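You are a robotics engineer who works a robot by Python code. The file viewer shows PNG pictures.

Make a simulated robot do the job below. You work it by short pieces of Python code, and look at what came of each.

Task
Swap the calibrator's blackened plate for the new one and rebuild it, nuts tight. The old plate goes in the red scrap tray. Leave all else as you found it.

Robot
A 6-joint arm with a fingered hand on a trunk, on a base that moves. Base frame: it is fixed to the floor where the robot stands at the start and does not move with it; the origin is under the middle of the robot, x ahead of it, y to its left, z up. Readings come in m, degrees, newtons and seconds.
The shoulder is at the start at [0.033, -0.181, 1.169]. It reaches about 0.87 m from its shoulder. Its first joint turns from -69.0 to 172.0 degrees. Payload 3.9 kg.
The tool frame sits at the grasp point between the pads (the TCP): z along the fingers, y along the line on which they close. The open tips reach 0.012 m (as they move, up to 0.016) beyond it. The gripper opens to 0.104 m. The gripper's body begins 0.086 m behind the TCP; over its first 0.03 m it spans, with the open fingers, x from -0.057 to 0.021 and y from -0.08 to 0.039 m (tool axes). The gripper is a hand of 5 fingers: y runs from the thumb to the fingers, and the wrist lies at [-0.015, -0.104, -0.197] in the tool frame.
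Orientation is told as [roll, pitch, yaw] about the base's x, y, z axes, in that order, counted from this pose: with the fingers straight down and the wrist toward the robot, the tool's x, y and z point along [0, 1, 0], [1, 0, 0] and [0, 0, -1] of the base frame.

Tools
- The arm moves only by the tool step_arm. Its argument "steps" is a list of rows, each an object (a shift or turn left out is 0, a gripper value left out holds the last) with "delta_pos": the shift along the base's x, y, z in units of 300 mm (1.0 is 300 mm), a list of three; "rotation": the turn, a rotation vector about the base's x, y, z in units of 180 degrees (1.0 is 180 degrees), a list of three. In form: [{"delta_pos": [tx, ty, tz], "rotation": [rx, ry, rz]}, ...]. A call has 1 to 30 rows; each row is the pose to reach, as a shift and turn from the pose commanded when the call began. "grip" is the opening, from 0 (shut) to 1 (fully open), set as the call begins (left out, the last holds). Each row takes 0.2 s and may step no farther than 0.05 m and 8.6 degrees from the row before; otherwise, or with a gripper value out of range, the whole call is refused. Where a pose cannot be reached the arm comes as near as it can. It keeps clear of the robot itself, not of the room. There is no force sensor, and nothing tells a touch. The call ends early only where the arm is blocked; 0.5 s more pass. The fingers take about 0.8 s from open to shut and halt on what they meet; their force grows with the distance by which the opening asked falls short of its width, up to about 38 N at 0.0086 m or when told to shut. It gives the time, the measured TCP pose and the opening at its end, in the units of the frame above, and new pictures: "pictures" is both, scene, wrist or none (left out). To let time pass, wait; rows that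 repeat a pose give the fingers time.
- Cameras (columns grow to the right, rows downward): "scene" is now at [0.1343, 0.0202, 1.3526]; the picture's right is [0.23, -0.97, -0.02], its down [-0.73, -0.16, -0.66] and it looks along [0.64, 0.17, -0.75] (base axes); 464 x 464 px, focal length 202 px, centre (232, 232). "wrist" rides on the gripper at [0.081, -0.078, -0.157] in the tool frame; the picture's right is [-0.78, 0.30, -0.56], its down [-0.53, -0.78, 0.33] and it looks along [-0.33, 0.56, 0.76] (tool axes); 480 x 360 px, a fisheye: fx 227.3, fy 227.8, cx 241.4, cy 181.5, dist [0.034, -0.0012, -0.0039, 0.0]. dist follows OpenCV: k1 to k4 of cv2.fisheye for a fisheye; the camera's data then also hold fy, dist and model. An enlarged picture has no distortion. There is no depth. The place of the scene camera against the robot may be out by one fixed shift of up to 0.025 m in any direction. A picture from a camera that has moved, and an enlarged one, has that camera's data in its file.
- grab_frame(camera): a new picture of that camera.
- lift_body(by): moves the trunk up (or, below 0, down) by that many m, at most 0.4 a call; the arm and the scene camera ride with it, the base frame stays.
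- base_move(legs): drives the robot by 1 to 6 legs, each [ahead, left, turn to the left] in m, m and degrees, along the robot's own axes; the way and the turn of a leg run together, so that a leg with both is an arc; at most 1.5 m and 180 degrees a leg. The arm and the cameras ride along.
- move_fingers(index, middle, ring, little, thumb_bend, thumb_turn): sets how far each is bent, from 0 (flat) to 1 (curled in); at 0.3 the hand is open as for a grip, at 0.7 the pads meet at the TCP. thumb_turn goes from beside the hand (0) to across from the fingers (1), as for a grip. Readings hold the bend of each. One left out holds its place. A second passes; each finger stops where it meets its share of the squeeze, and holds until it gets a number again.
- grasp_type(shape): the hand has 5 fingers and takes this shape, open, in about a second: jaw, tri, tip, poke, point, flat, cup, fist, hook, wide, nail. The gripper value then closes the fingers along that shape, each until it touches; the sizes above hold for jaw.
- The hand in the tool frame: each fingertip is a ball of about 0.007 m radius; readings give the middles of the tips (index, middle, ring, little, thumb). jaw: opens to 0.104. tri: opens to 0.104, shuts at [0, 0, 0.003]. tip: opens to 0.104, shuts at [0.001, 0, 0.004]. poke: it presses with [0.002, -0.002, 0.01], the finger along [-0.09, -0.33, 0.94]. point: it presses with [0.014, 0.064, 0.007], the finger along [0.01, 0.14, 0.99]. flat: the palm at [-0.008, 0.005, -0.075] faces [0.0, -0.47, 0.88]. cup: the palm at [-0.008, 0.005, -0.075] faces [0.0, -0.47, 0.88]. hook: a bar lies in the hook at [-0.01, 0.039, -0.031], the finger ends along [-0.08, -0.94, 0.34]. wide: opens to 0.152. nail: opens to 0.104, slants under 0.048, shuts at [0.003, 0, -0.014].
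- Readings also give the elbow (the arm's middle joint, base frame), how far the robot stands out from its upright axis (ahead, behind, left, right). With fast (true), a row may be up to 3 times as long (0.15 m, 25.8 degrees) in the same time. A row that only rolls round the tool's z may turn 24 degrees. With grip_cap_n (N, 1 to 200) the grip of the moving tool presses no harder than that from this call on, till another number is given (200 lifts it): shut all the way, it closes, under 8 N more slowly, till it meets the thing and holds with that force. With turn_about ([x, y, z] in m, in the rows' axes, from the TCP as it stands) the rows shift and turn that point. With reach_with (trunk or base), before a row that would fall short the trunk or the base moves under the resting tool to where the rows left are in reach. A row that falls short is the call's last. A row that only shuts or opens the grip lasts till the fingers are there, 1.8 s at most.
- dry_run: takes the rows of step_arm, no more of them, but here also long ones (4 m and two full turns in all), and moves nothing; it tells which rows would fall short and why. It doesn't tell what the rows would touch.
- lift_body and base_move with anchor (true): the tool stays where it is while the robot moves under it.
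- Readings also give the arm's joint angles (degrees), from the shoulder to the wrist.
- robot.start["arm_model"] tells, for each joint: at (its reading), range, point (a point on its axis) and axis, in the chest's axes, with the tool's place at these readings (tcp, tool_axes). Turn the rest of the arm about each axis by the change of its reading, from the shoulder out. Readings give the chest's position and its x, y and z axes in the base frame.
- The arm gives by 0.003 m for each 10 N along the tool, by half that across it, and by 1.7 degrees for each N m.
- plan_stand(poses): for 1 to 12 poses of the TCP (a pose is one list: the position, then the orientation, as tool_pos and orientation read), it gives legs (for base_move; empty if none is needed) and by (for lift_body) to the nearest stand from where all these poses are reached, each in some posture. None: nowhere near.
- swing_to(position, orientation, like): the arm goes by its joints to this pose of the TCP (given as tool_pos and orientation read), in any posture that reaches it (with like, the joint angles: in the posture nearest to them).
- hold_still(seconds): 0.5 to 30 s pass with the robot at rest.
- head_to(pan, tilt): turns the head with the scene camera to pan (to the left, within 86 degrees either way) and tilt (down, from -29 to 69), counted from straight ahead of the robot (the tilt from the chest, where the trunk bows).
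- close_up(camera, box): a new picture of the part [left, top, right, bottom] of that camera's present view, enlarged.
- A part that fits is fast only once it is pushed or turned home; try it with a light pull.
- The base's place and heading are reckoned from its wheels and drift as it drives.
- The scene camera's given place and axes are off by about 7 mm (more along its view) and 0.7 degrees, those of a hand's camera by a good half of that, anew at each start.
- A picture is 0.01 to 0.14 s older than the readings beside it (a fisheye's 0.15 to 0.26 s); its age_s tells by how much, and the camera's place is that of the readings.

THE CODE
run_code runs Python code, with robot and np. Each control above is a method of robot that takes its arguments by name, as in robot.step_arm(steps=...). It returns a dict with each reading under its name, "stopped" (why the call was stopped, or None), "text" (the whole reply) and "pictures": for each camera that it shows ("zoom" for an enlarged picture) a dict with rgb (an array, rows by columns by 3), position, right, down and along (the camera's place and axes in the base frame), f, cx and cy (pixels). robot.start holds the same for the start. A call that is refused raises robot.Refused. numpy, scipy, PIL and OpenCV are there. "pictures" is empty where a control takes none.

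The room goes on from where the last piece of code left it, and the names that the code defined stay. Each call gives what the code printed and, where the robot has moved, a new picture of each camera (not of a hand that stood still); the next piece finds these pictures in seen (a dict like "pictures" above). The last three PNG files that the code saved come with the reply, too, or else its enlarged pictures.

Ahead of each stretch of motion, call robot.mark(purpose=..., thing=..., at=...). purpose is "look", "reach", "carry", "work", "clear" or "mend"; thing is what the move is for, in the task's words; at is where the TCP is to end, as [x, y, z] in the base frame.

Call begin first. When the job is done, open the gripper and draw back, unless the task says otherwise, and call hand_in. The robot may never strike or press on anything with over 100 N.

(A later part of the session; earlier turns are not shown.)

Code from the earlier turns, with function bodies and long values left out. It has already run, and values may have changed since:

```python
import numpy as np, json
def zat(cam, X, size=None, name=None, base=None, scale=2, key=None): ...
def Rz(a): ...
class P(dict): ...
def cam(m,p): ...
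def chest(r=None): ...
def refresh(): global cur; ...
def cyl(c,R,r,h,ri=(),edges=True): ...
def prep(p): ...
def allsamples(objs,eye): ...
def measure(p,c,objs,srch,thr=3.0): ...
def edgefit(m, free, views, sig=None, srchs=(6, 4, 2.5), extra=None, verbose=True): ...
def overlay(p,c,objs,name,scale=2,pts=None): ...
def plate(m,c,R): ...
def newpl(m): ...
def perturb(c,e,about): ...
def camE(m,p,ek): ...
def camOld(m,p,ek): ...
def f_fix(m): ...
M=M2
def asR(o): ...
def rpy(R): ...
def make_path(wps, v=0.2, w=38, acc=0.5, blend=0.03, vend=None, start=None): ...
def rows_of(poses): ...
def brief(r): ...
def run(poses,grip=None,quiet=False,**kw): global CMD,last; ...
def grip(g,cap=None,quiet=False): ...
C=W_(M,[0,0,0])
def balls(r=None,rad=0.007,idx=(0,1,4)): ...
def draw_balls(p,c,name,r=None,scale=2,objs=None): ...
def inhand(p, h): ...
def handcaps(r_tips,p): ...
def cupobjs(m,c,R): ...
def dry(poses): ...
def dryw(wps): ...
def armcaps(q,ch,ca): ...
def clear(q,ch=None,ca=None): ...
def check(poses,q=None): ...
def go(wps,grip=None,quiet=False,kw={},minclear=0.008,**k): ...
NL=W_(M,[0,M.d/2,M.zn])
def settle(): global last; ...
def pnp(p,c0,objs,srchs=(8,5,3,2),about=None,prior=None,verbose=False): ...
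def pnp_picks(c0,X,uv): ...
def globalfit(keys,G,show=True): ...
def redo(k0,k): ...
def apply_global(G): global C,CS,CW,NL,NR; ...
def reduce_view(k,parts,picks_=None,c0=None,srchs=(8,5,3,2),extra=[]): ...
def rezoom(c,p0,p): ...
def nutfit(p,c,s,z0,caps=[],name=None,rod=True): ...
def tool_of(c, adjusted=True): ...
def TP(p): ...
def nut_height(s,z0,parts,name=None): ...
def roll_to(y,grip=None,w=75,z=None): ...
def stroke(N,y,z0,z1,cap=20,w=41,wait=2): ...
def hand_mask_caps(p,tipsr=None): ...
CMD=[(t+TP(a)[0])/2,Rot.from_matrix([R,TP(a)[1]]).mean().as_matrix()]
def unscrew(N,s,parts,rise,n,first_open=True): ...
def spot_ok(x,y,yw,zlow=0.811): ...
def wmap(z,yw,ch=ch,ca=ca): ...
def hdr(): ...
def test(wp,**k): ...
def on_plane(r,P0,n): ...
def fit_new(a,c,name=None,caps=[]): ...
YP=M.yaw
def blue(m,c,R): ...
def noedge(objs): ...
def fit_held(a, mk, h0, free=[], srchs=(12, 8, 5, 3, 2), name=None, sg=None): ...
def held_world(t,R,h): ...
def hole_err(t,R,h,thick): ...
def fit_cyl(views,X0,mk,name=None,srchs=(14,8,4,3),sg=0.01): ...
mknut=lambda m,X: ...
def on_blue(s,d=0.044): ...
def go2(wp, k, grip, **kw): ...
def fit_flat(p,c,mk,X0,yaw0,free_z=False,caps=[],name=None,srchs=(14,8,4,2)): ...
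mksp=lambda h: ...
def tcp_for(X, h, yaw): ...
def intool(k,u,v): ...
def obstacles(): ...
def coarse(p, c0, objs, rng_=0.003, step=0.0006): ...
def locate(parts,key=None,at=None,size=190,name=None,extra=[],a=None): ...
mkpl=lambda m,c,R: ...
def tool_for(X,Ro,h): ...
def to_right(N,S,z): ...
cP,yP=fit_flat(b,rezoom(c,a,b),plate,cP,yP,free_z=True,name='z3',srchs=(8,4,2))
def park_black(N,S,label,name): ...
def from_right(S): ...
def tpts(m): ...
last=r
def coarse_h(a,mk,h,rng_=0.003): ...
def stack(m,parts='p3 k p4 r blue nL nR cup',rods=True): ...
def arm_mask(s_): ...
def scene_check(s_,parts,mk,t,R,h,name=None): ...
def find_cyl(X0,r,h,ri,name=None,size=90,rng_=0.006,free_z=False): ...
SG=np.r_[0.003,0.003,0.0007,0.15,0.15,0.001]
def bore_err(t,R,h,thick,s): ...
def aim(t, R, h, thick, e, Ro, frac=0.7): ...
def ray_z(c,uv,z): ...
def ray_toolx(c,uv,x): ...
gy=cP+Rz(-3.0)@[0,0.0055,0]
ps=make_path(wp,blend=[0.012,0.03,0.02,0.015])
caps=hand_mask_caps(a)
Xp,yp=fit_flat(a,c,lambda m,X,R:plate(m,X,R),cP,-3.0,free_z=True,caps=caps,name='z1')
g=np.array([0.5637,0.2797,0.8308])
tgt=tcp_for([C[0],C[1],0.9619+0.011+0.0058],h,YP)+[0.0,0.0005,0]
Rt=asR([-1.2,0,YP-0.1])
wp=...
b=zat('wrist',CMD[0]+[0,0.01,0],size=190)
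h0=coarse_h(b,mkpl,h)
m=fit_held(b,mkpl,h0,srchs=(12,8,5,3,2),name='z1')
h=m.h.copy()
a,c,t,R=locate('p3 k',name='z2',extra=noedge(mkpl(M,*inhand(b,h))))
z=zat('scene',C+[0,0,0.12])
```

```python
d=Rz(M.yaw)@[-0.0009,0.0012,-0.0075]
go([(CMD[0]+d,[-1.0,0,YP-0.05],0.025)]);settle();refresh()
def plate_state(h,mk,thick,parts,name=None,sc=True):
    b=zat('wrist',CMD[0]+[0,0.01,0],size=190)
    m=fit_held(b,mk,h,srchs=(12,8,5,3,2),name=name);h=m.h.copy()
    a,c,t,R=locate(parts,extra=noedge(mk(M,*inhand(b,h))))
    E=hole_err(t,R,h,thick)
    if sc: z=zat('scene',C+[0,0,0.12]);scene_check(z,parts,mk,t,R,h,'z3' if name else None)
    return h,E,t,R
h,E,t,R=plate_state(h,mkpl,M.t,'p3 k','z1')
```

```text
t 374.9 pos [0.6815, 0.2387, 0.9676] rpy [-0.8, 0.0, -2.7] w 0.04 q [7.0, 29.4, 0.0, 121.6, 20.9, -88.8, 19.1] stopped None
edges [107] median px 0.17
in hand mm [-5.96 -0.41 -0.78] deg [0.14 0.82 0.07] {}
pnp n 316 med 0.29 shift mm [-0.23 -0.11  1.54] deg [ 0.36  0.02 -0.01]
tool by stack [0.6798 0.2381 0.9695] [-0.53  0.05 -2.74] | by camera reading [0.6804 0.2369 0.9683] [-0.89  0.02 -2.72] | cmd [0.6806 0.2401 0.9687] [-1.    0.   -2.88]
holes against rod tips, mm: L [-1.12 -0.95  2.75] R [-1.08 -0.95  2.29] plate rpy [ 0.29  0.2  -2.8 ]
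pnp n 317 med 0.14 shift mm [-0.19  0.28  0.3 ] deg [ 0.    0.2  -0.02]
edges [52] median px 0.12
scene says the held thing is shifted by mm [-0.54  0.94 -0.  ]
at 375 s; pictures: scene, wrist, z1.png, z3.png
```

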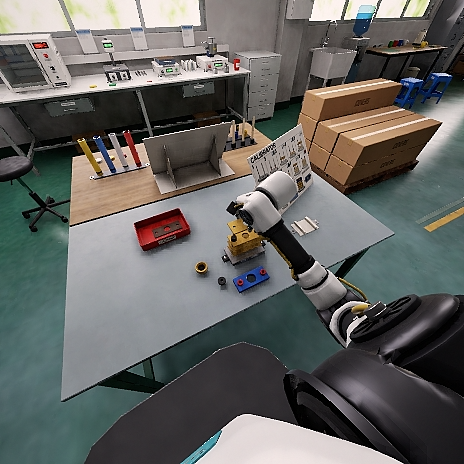

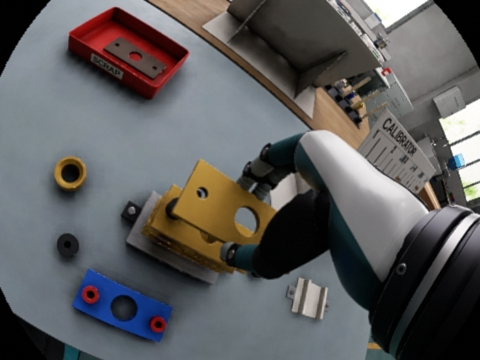

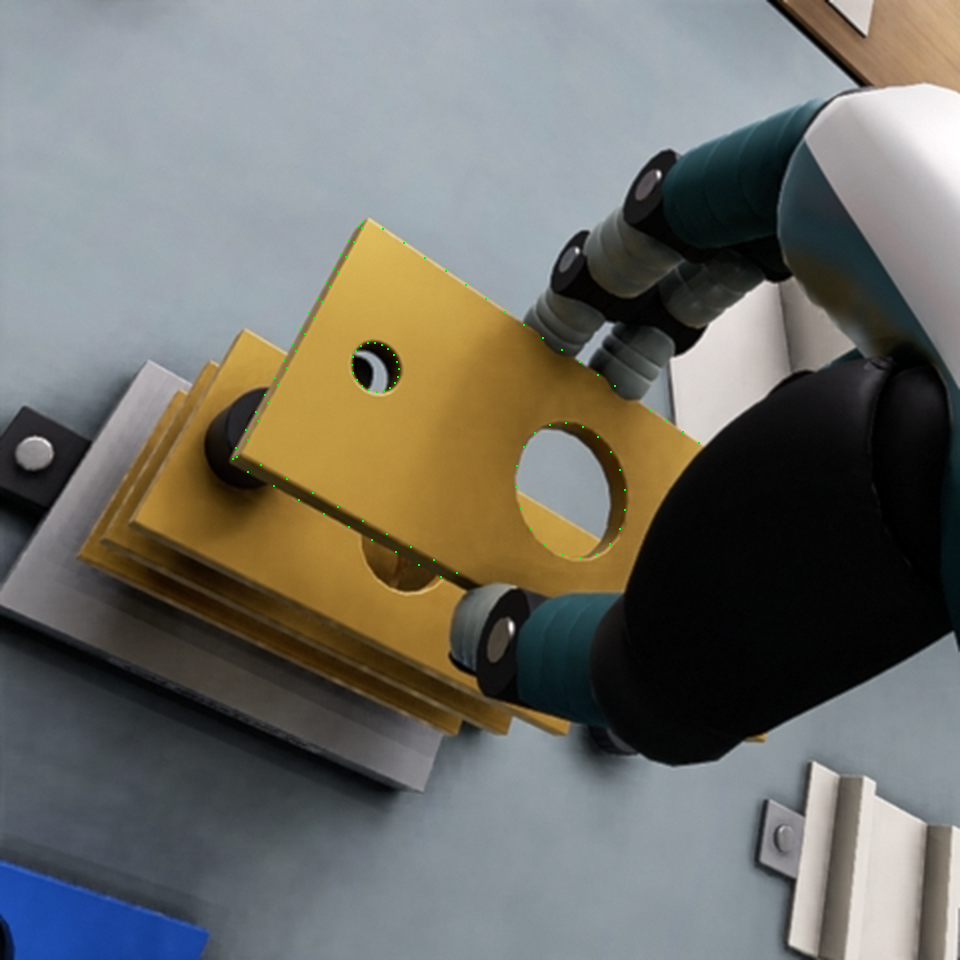

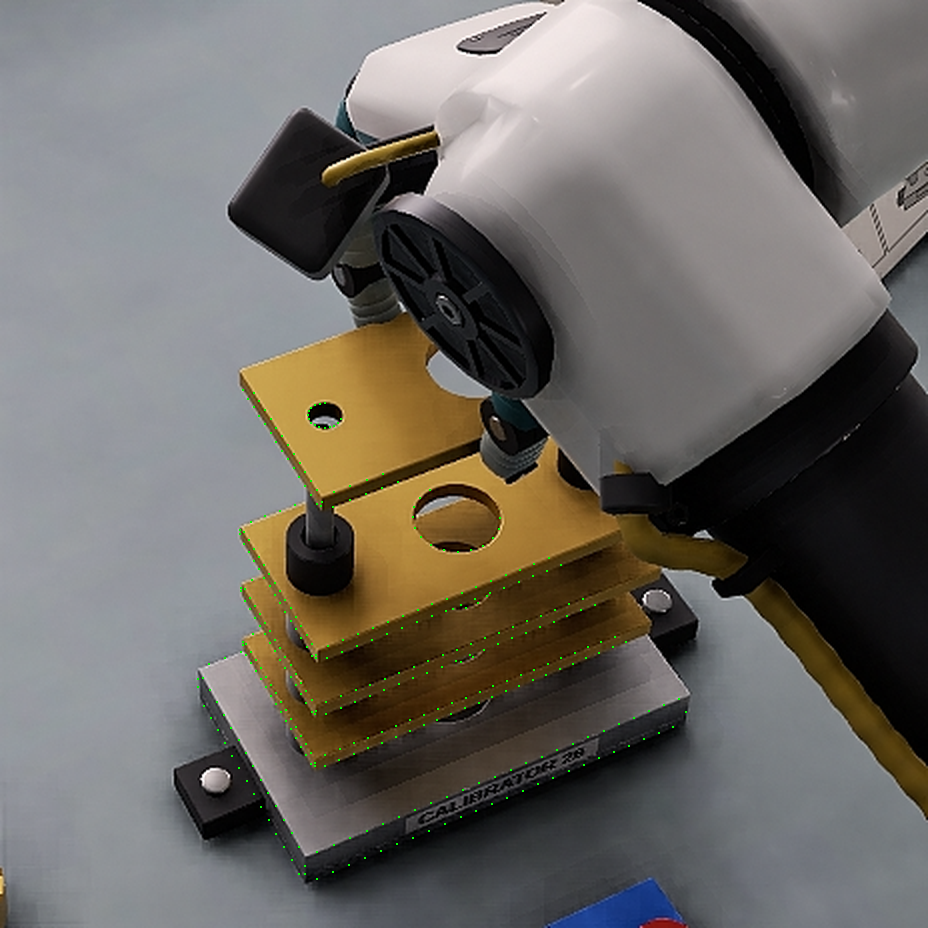

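```python
d=Rz(M.yaw)@[0.0007,0.0008,0];p=CMD[0]+d
go([(p-[0,0,0.001],None,0.008),(p-[0,0,0.009],None,0.016)],blend=0.0005);settle();refresh()
h,E,t,R=plate_state(h,mkpl,M.t,'p3 k','z1')
```

```text
t 376.5 pos [0.681, 0.2403, 0.9591] rpy [-0.8, -0.1, -2.7] w 0.04 q [6.7, 27.9, 0.0, 120.5, 19.6, -87.7, 18.1] stopped None
edges [106] median px 0.16
in hand mm [-6.18 -0.3  -0.72] deg [ 0.18  0.55 -0.11] {}
pnp n 298 med 0.26 shift mm [ 0.13 -0.06  0.32] deg [ 0.21  0.17 -0.04]
tool by stack [0.6817 0.2398 0.9589] [-0.68  0.16 -2.73] | by camera reading [0.6806 0.2405 0.9583] [-0.88 -0.02 -2.69] | cmd [0.6813 0.2408 0.9597] [-1.    0.   -2.88]
holes against rod tips, mm: L [ 0.64  0.67 -8.21] R [ 0.98  0.67 -8.  ] plate rpy [-0.13  0.34 -2.62]
pnp n 297 med 0.15 shift mm [-0.14  0.25  0.33] deg [-0.01  0.22 -0.03]
edges [45] median px 0.16
scene says the held thing is shifted by mm [0.01 0.3  0.  ]
at 377 s; pictures: scene, wrist, z1.png, z3.png
```

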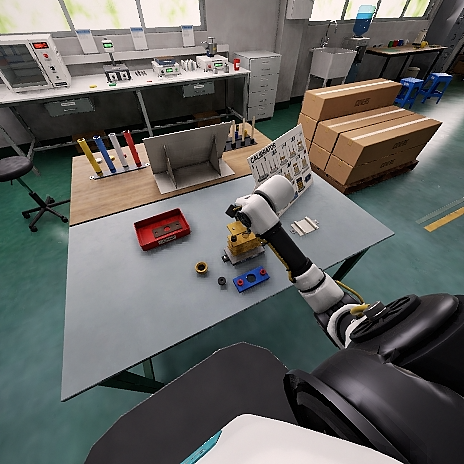

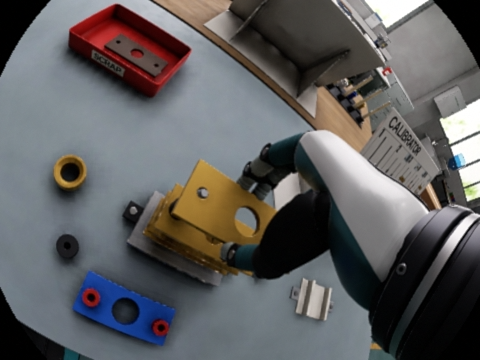

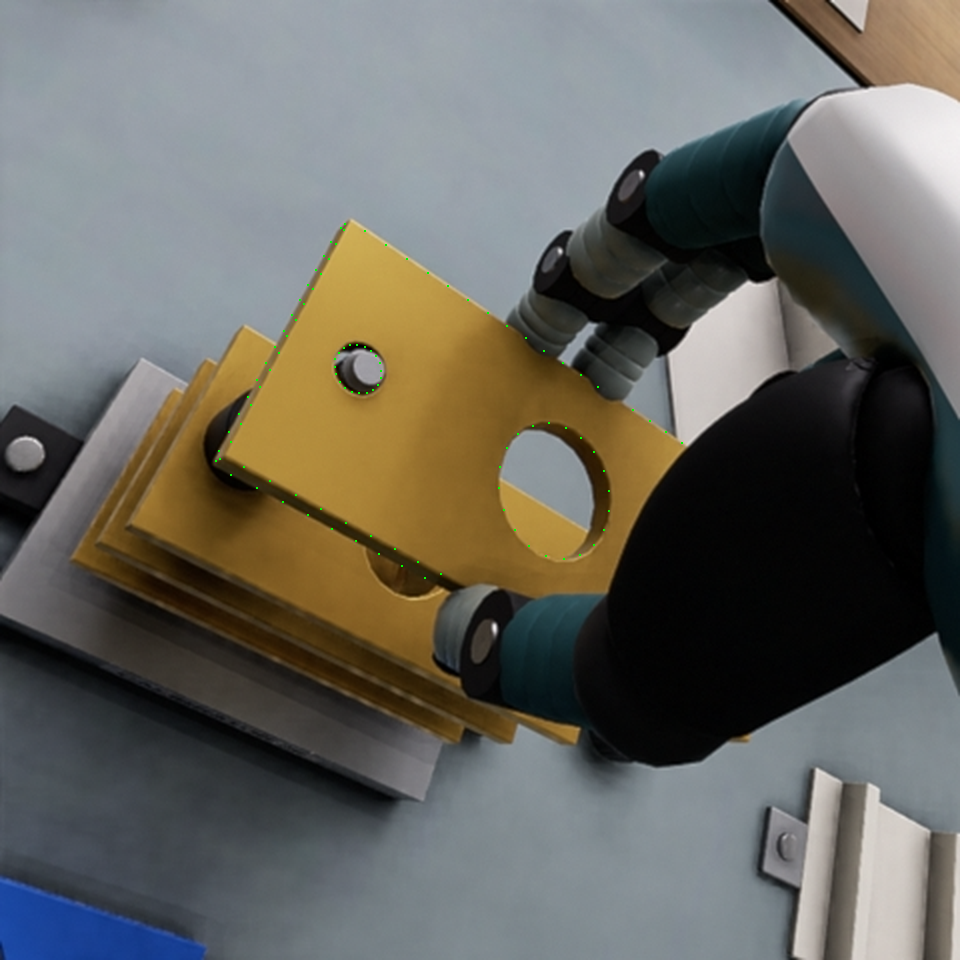

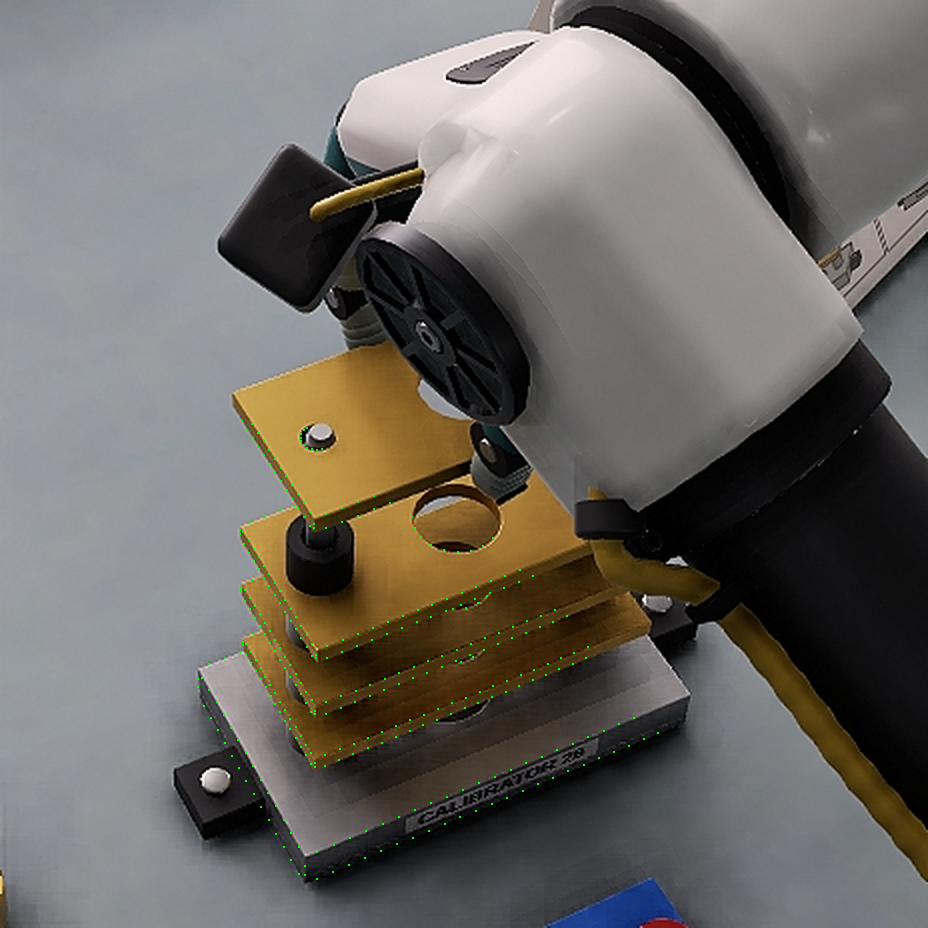

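```python
zs=CMD[0][2]-(M.zr+E[:,2].mean()-(M.z3+0.016))+0.0002;print(zs)
p=CMD[0]+[-0.0004,-0.0004,0]
go([([p[0],p[1],CMD[0][2]-0.006],None,0.03),([p[0],p[1],zs+0.005],None,0.04),([p[0],p[1],zs],None,0.015)],blend=0.001)
assert abs(last['tool_pos'][2]-zs)<0.003
robot.mark(purpose='clear',thing='brass plate',at=[p[0],p[1],0.987])
grip(0.66);STACK_H=M.z4
refresh();a,c,t,R=locate('p3 k p4',name='z2');z=zat('scene',C+[0,0,0.1],name='z1')
for s in (1,-1):
    X0=on_blue(s,0.046);X0[2]=0.8262
    a2=zat('wrist',X0,size=60);c2=cam(M,a2)
    m=P(M);m['xy']=X0[:2].copy();cc=coarse(a2,c2,[cyl(X0,Rz(0),M.rs,0.012,(M.rsi,))],0.006);print(s,X0,c2['position']-cc['position'])
```

```text
0.9224295436462553
t 378.8 pos [0.6814, 0.2398, 0.9216] rpy [-0.8, -0.1, -2.7] w 0.0399 q [3.7, 25.5, 0.0, 116.8, 17.0, -81.7, 16.1] stopped None
t 380.1 pos [0.6811, 0.2399, 0.922] rpy [-0.8, -0.1, -2.7] w 0.0691 q [3.7, 25.5, 0.0, 116.8, 17.0, -81.7, 16.1] stopped None
   tips [[0.009, 0.0407, 0.0038], [-0.0092, 0.0404, 0.0037], [-0.0249, -0.0074, -0.0566], [-0.0358, -0.0081, -0.0634], [0.0005, -0.043, 0.0029]] bend [0.43, 0.44, 0.96, 0.98, 0.43, 0.99]
pnp n 329 med 0.32 shift mm [ 0.05 -0.29  0.36] deg [0.47 0.27 0.03]
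tool by stack [0.6806 0.239  0.922 ] [-0.41  0.19 -2.7 ] | by camera reading [0.6814 0.2407 0.9216] [-0.86 -0.11 -2.73] | cmd [0.6809 0.2404 0.9224] [-1.    0.   -2.88]
1 [0.5666 0.3211 0.8262] [-0.0018  0.      0.0003]
-1 [0.5618 0.2292 0.8262] [-0.001   0.0014 -0.0003]
at 380 s; pictures: scene, wrist, z2.png, z1.png
```

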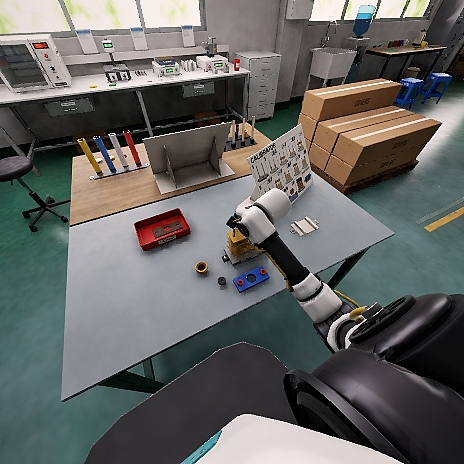

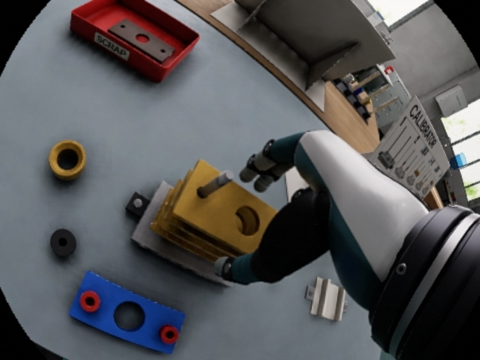

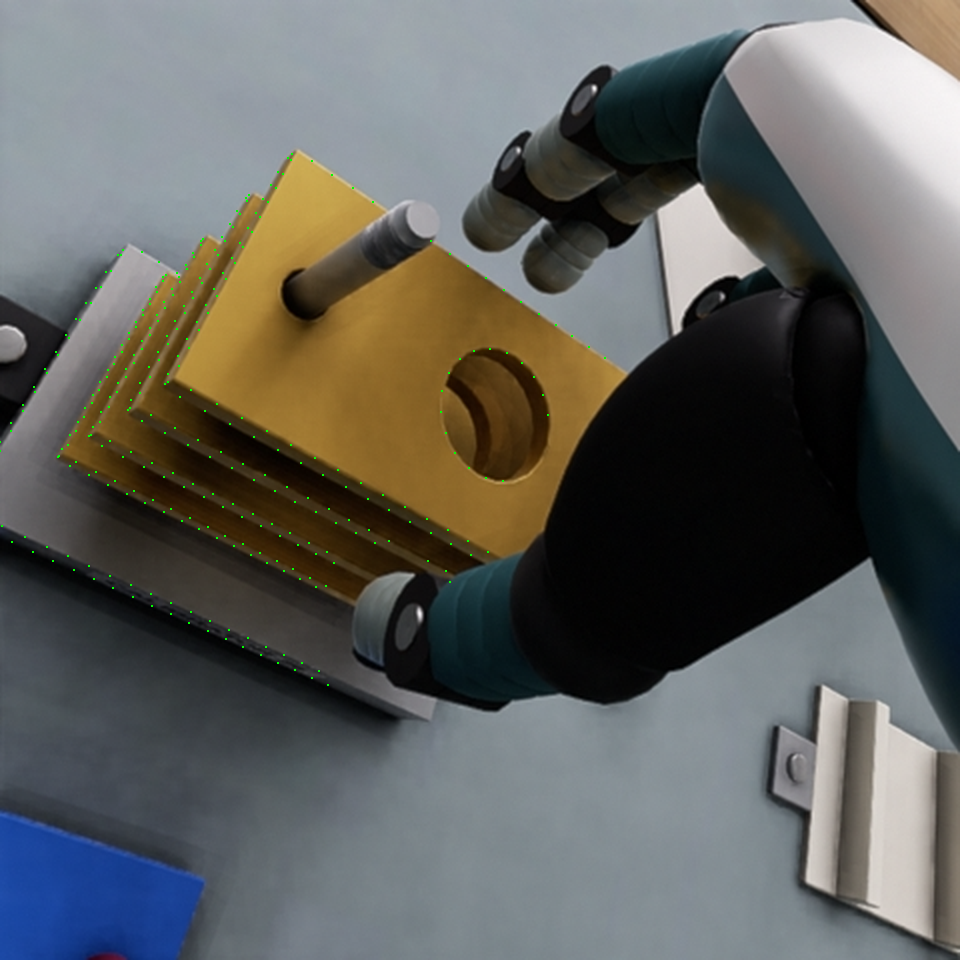

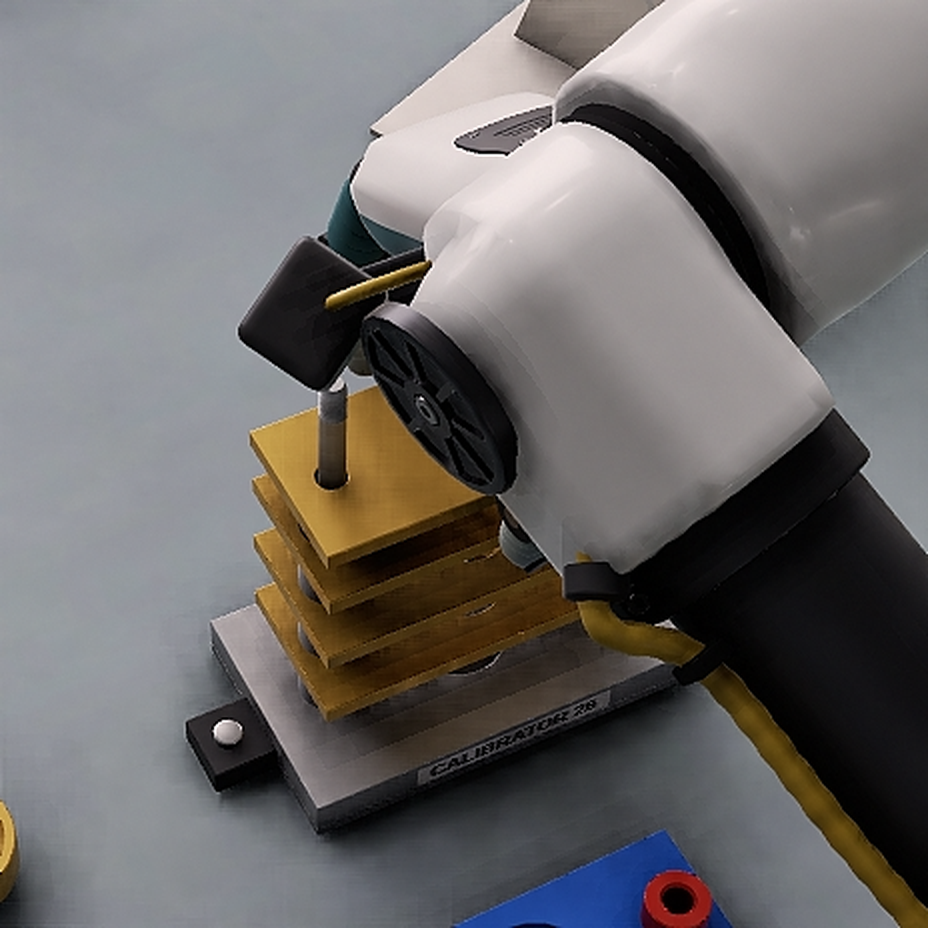

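```python
S=np.array([0.5649,0.3212])
wp=[([CMD[0][0],CMD[0][1],0.988],YP,0.13),([0.625,0.285,0.985],YP),([S[0],S[1],0.885],YP,0.16),([S[0],S[1],0.850],YP,0.06)]
ps=make_path(wp,blend=[0.012,0.025,0.015]);print(check(ps),dry(ps))
for p,R in ps: print(p)
assert 'every' in dry(ps)
run(ps[:3],quiet=True)
robot.mark(purpose='reach',thing='left red spacer',at=[S[0],S[1],0.8262])
run(ps[3:],grip=0.34);settle();refresh()
X,Xc=find_cyl(np.r_[S,0.8262],M.rs,0.012,M.rsi,'z1')
```

```text
{'margin': 9.1, 'maxstep': 5.8, 'n': 13, 'q': [-18.0, 4.0, 0.0, 128.0, -1.0, -73.0, 9.0], 'stack': (0.043, 'palm'), 'table': (0.093, 'palm'), 'card': (0.142, 'palm'), 'rodL': (0.035, 'palm'), 'rodR': (0.025, 'palm')} every row is in reach
[0.6809 0.2404 0.9328]
[0.6809 0.2404 0.9561]
[0.6806 0.2407 0.9802]
[0.6605 0.2567 0.9869]
[0.632  0.2791 0.9831]
[0.6129 0.2923 0.9648]
[0.5983 0.3011 0.9406]
[0.5837 0.3099 0.9164]
[0.5702 0.318  0.8935]
[0.5658 0.3207 0.8802]
[0.5649 0.3212 0.8692]
[0.5649 0.3212 0.8581]
[0.5649 0.3212 0.85  ]
t 384.0 pos [0.5662, 0.3213, 0.8511] rpy [0.4, -0.1, -2.7] w 0.0349 q [-17.4, 4.1, 0.0, 127.9, -1.1, -73.0, 8.5] stopped None
edges [70] median px 0.72
found [0.564  0.3195 0.8262] from the TCP reading [-0.001  -0.0023 -0.0245] -> cmd [0.5639 0.3189 0.8255]
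at 385 s; pictures: scene, wrist, z1.png
```

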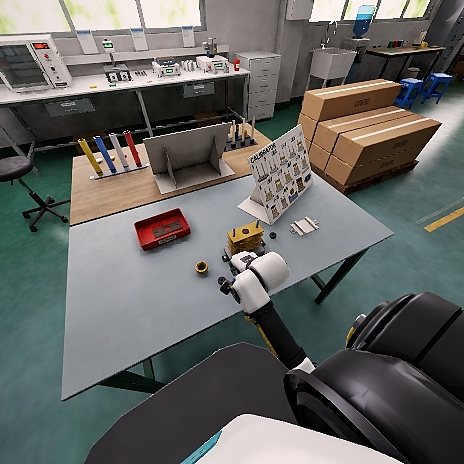

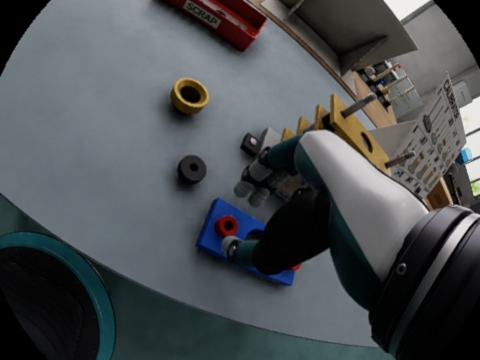

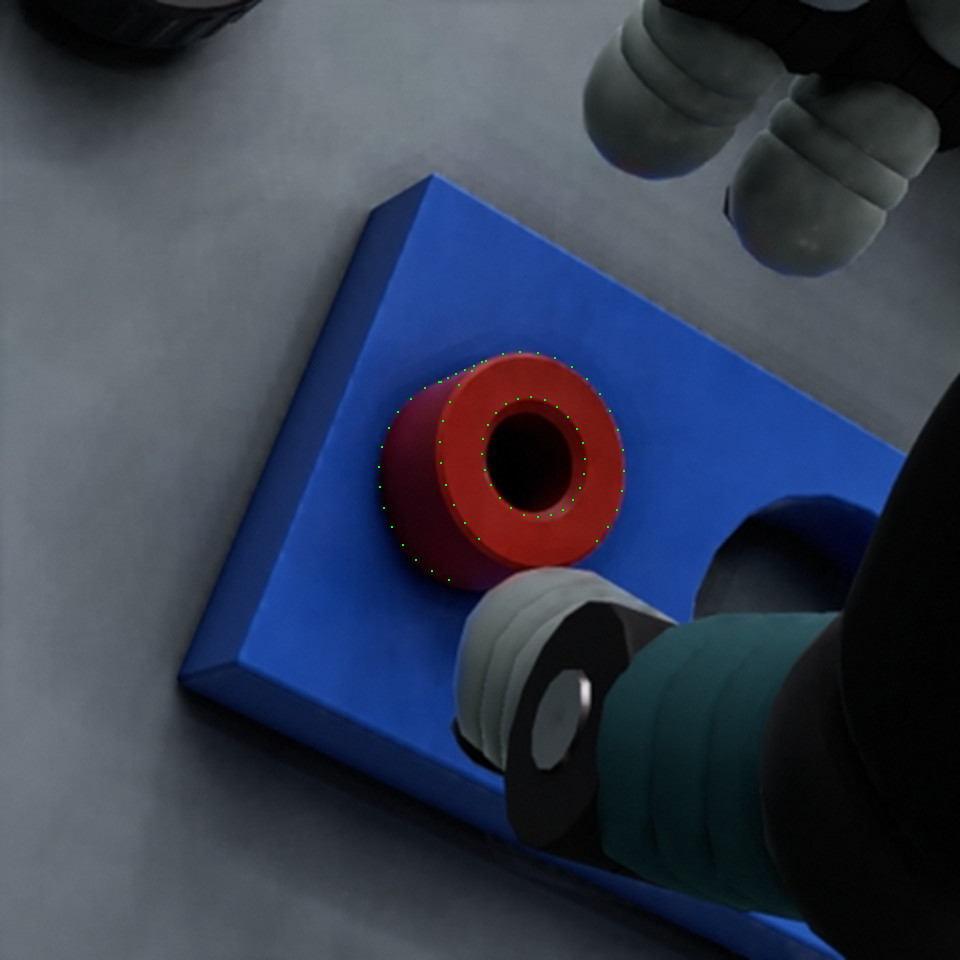

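```python
g=np.array([0.5641,0.3190,0.8256])
go([(g,YP,0.05)])
grip(0,cap=8)
refresh();b=zat('wrist',CMD[0],size=90)
h0=coarse_h(b,mksp(0.012),[0.0005,-0.001,-0.0005,0,0,0]);m=fit_held(b,mksp(0.012),h0,srchs=(8,5,3,2),name='z3',sg=SG);h=m.h.copy()
assert np.abs(h[:2]).max()<0.005 and last['gripper_width']>0.006
robot.mark(purpose='carry',thing='left red spacer',at=[NL[0],NL[1],0.934])
tgt=tcp_for([NL[0],NL[1],0.9619+0.007+0.012],h[:3]+[0.0005,0.001,0],YP)+[-0.0005,0.001,0];print(tgt)
wp=[([g[0],g[1],0.885],YP,0.12),([0.62,0.30,0.988],YP,0.17),([tgt[0]-0.016,tgt[1]+0.005,0.988],YP,0.14),(tgt,YP,0.07)]
print(test(wp,blend=[0.02,0.02,0.008]))
go(wp,blend=[0.02,0.02,0.008]);settle();refresh()
def sp_state(h,thick,parts,s,name=None,mk=None,co=False):
    mk=mk or mksp(thick)
    b=zat('wrist',CMD[0],size=90)
    if co: h=coarse_h(b,mk,h)
    m=fit_held(b,mk,h,srchs=(8,5,3,2),name=name,sg=SG);h=m.h.copy()
    a,c,t,R=locate(parts,extra=noedge(mk(M,*inhand(b,h))),at=C+[0,0.005*s,0.10]);e,Ro=bore_err(t,R,h,thick,s)
    z=zat('scene',C+[0,0.02*s,0.12])
    try: scene_check(z,parts,mk,t,R,h,'z2' if name else None)
    except Exception as ex: print('no scene check',ex)
    return h,e,Ro,t,R
h,e,Ro,t,R=sp_state(h,0.012,'p3 k p4',1,'z1',co=True)
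```

```text
t 386.1 pos [0.5643, 0.3192, 0.8261] rpy [0.3, -0.2, -2.8] w 0.0353 q [-18.7, 4.2, 0.0, 124.0, -1.1, -67.7, 8.7] stopped None
t 387.1 pos [0.5648, 0.3191, 0.8265] rpy [0.3, -0.2, -2.8] w 0.015 q [-18.6, 4.3, 0.0, 124.0, -1.1, -67.7, 8.8] stopped None
   tips [[0.0084, 0.0144, 0.0039], [-0.0079, 0.0145, 0.0035], [-0.025, -0.0074, -0.0549], [-0.0353, -0.0083, -0.0622], [-0.0001, -0.0164, 0.0031]] bend [0.64, 0.65, 0.95, 0.96, 0.63, 1.0]
edges [62] median px 0.28
in hand mm [-0.35 -0.65 -1.72] deg [-0.03  1.97  0.  ] {}
[0.6817 0.28   0.9792]
('every row is in reach', {'margin': 8.2, 'maxstep': 6.2, 'n': 10, 'q': [11.0, 18.0, 0.0, 122.0, 13.0, -95.0, 14.0], 'stack': (0.042, 'palm'), 'table': (0.08, 'palm'), 'card': (0.178, 'palm'), 'rodL': (0.057, 'palm'), 'rodR': (0.084, 'palm')})
t 390.2 pos [0.6827, 0.2785, 0.9785] rpy [0.4, 0.0, -2.7] w 0.011 q [11.1, 18.4, 0.0, 122.9, 13.1, -95.5, 14.4] stopped None
edges [49] median px 0.44
in hand mm [-1.08  0.26 -0.32] deg [0.08 3.23 0.  ] {}
pnp n 377 med 0.31 shift mm [0.04 0.13 0.62] deg [0.27 0.19 0.  ]
tool by stack [0.6823 0.2779 0.9784] [ 0.54  0.24 -2.8 ] | by camera reading [0.681  0.278  0.9773] [ 0.28  0.03 -2.8 ] | cmd [0.6817 0.28   0.9792] [ 0.    0.   -2.83]
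bore mouth against rod tip (base axes) mm [-0.05 -1.63  4.77] axis lean deg (x,y) [ 0.13 -3.78]
pnp n 218 med 0.25 shift mm [0.02 0.28 1.03] deg [0.16 0.22 0.01]
edges [0] median px 0.00
scene says the held thing is shifted by mm [0. 0. 0.]
at 391 s; pictures: scene, wrist, z3.png, z1.png, z2.png
```

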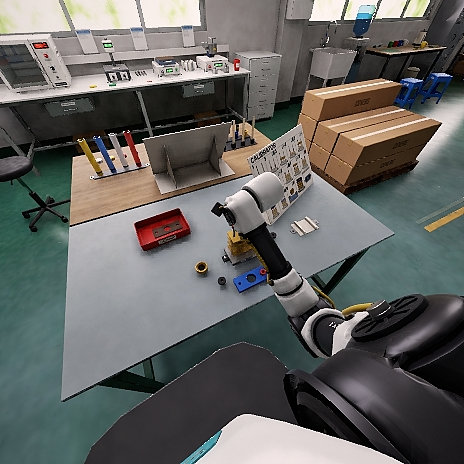

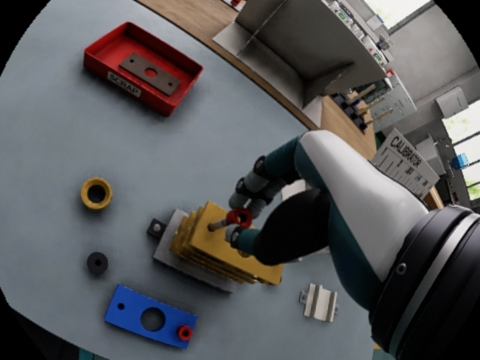

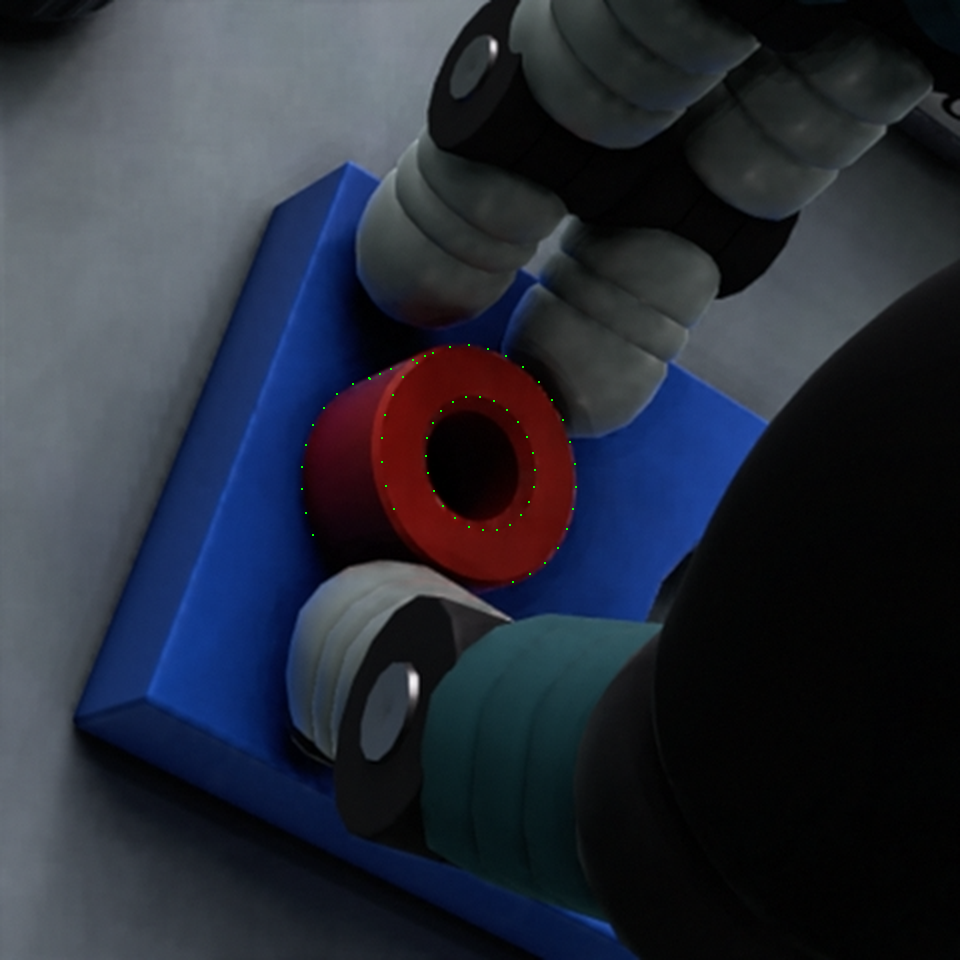

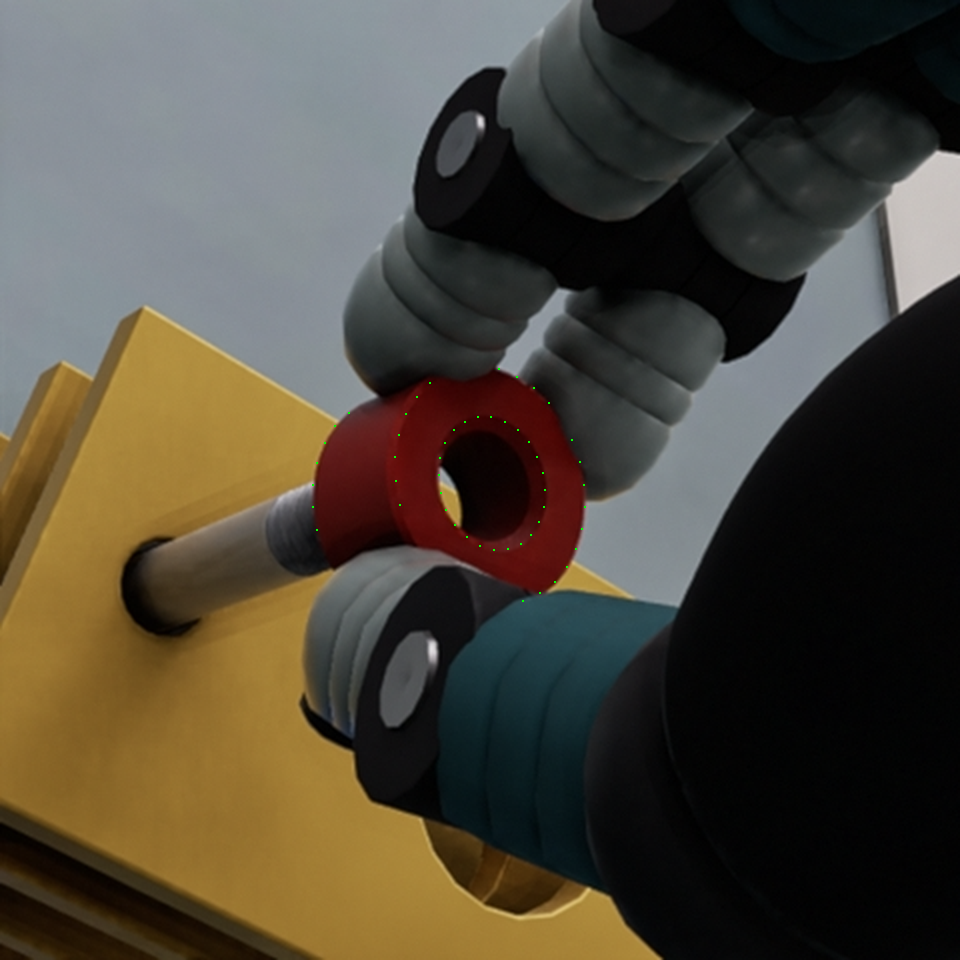

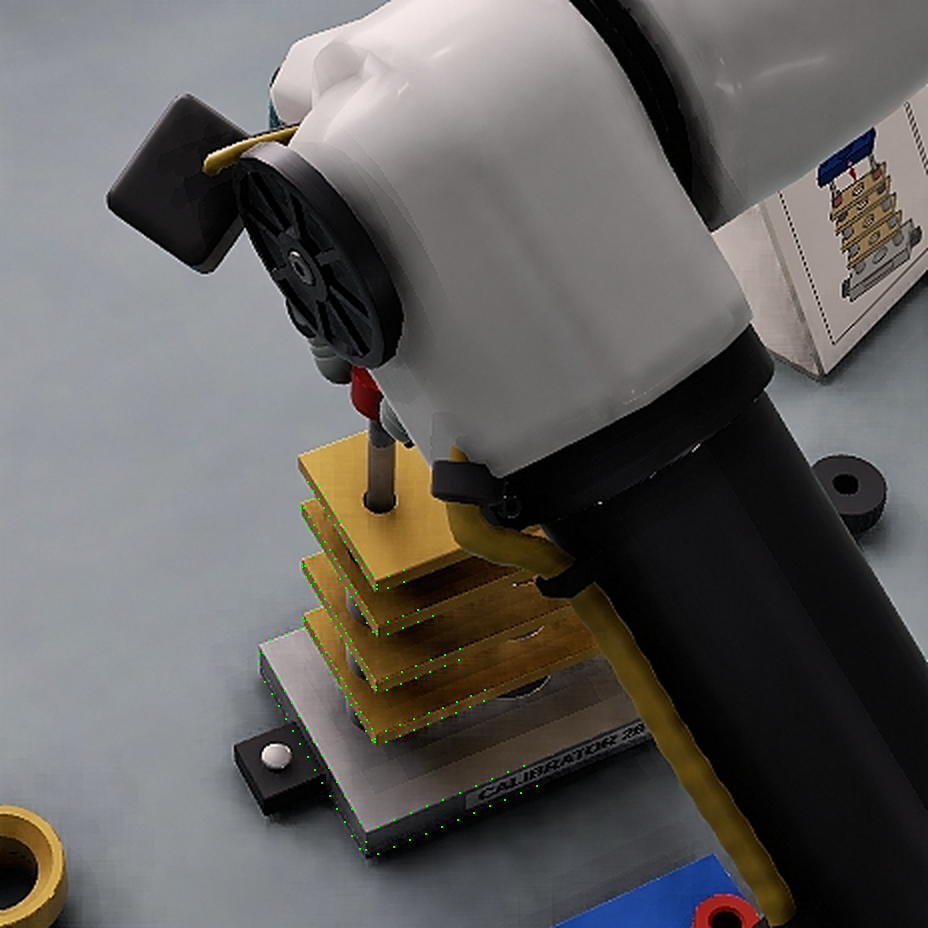

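```python
p1,R1=aim(t,R,h,0.012,e*[0.7,0.7,1],Ro,0.5);print(p1,rpy(R1))
zc=p1[2]-e[2]
go([([p1[0],p1[1],zc+0.003],R1,0.008),([p1[0],p1[1],zc-0.005],R1,0.016)],blend=0.0005);settle();refresh()
h2,e2,Ro2,t,R=sp_state(h,0.012,'p3 k p4',1,'z1')
```

```text
[0.6817 0.2816 0.9792] [-1.8858 -0.1573 -2.8287]
t 392.1 pos [0.6811, 0.2804, 0.968] rpy [-1.9, -0.5, -2.6] w 0.0122 q [10.6, 15.1, 0.0, 121.9, 8.4, -94.6, 11.0] stopped None
edges [50] median px 0.31
in hand mm [-1.28  0.74 -0.77] deg [1.68 2.78 0.  ] {}
pnp n 377 med 0.31 shift mm [0.15 0.2  0.36] deg [0.3  0.22 0.02]
tool by stack [0.6825 0.2801 0.969 ] [-1.63 -0.02 -2.73] | by camera reading [0.6817 0.2797 0.9685] [-1.92 -0.25 -2.74] | cmd [0.6817 0.2816 0.9694] [-1.89 -0.16 -2.83]
bore mouth against rod tip (base axes) mm [ 0.3  -0.14 -4.18] axis lean deg (x,y) [ 1.6  -1.22]
pnp n 120 med 0.17 shift mm [0.36 0.18 0.2 ] deg [0.   0.01 0.01]
edges [0] median px 0.00
scene says the held thing is shifted by mm [0. 0. 0.]
at 393 s; pictures: scene, wrist, z1.png, z2.png
```

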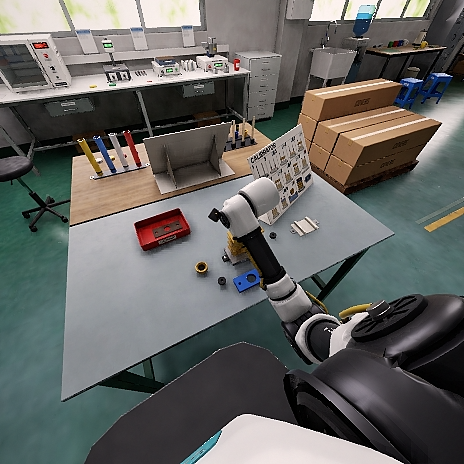

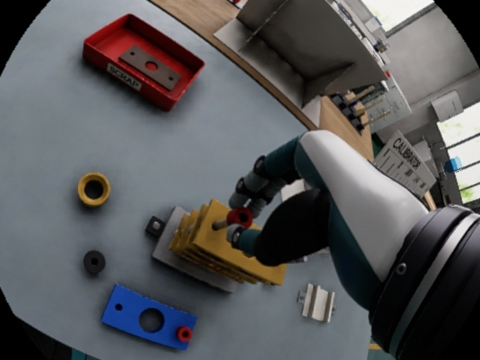

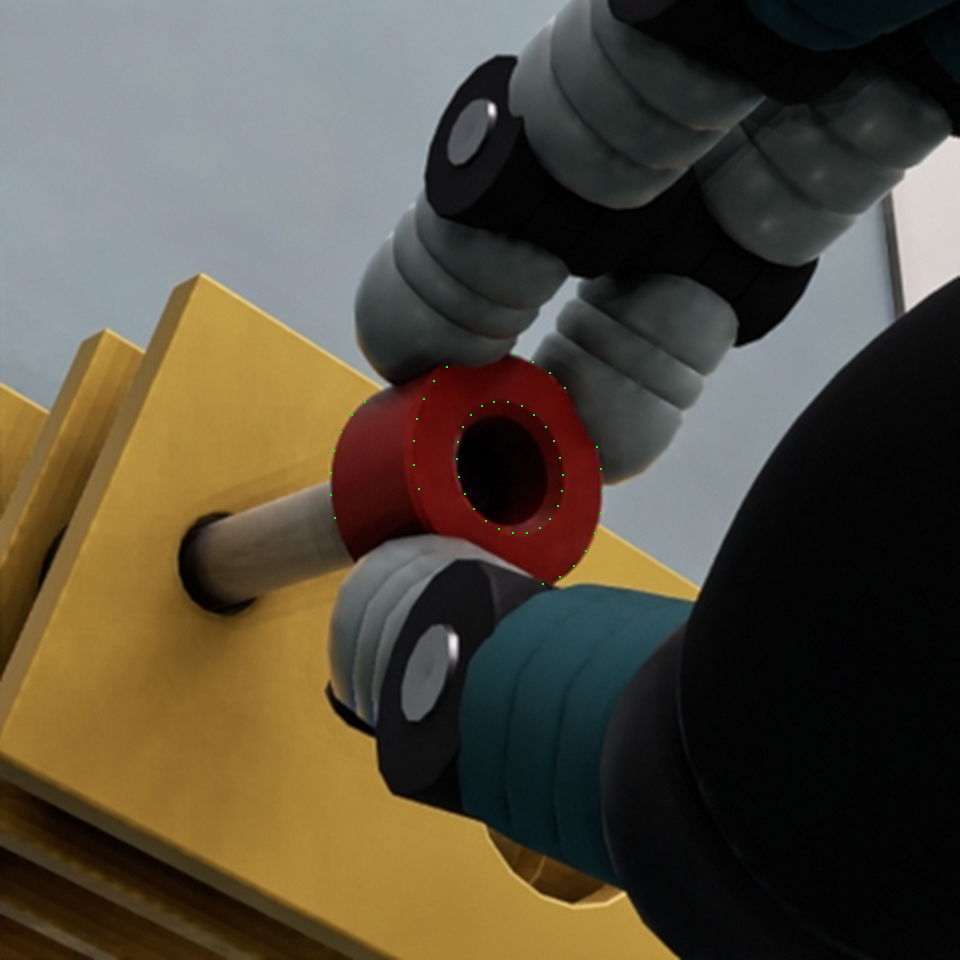

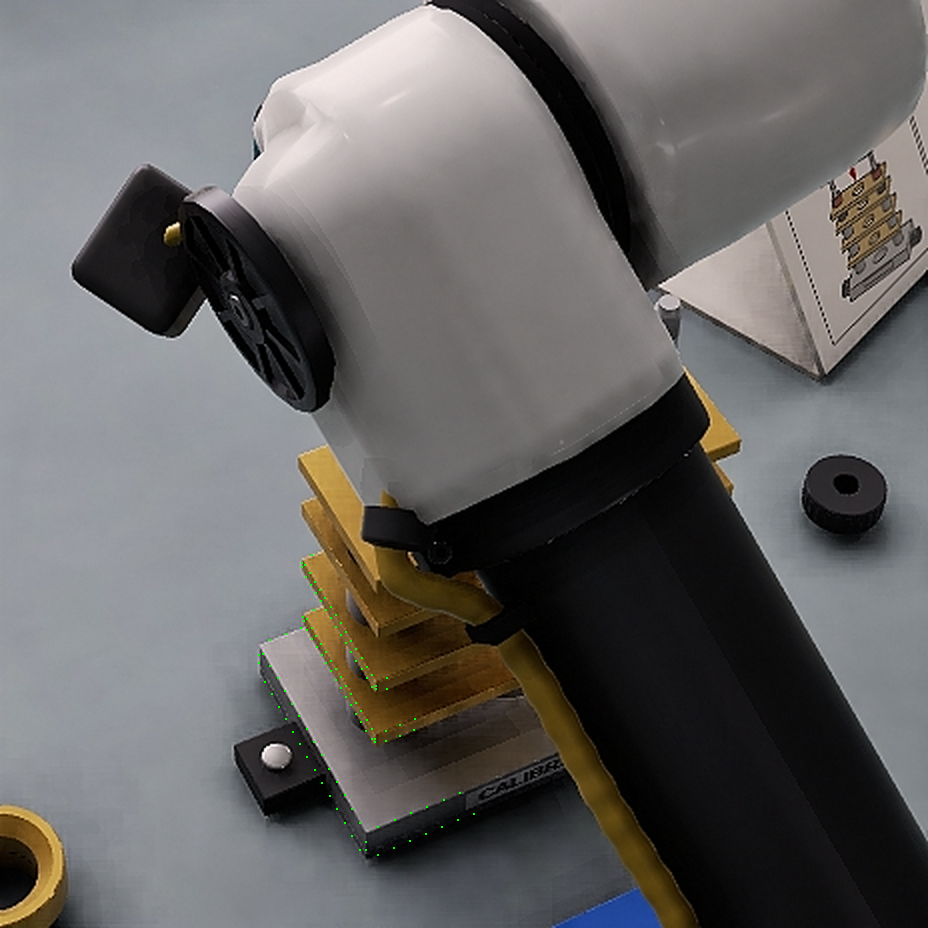

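```python
p=CMD[0].copy();zs=0.9346
go([([p[0],p[1],p[2]-0.005],None,0.02),([p[0],p[1],zs+0.005],None,0.04),([p[0],p[1],zs],None,0.015)],blend=0.001)
assert abs(last['tool_pos'][2]-zs)<0.003
robot.mark(purpose='clear',thing='left red spacer',at=[p[0],p[1],0.987])
grip(0.34)
refresh();a,c,t,R=locate('p3 k p4',name='z2',at=C+[0,0.01,0.10])
S=np.array([0.5606,0.2294])
wp=[([CMD[0][0],CMD[0][1],0.988],YP,0.13),([0.625,0.27,0.985],YP),([0.575,0.245,0.90],YP,0.16),([S[0],S[1],0.868],YP,0.12),([S[0],S[1],0.850],YP,0.06)]
ps=make_path(wp,blend=[0.012,0.025,0.015,0.008]);print(check(ps),dry(ps))
for p,R in ps: print(p)
```

```text
t 394.4 pos [0.6828, 0.2812, 0.9351] rpy [-1.9, -0.5, -2.6] w 0.0121 q [7.5, 13.7, 0.0, 118.6, 6.7, -88.3, 10.1] stopped None
t 396.0 pos [0.6825, 0.2815, 0.935] rpy [-1.9, -0.5, -2.6] w 0.0363 q [7.5, 13.8, 0.0, 118.6, 6.8, -88.2, 10.2] stopped None
   tips [[0.0091, 0.0251, 0.0039], [-0.0092, 0.025, 0.0038], [-0.0247, -0.0075, -0.056], [-0.0368, -0.0078, -0.0624], [0.0001, -0.0259, 0.0026]] bend [0.56, 0.56, 0.96, 0.97, 0.55, 1.0]
pnp n 264 med 0.26 shift mm [ 0.34 -0.14 -0.33] deg [ 0.01  0.23 -0.01]
tool by stack [0.6825 0.2811 0.9342] [-1.83 -0.01 -2.7 ] | by camera reading [0.6815 0.2819 0.9342] [-1.83 -0.24 -2.69] | cmd [0.6817 0.2816 0.9346] [-1.89 -0.16 -2.83]
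{'margin': 9.3, 'maxstep': 8.7, 'n': 11, 'q': [-28.0, 38.0, 0.0, 125.0, 14.0, -58.0, 32.0], 'stack': (0.042, 'palm'), 'table': (0.093, 'palm'), 'card': (0.176, 'palm'), 'rodL': (0.029, 'palm'), 'rodR': (0.057, 'palm')} every row is in reach
[0.6817 0.2816 0.9459]
[0.6817 0.2816 0.9706]
[0.6679 0.2788 0.9873]
[0.6321 0.2709 0.9823]
[0.6111 0.263  0.9614]
[0.5959 0.2554 0.9354]
[0.5806 0.2478 0.9095]
[0.5699 0.2395 0.8887]
[0.562  0.2309 0.8704]
[0.5606 0.2294 0.8586]
[0.5606 0.2294 0.85  ]
at 396 s; pictures: scene, wrist, z2.png
```

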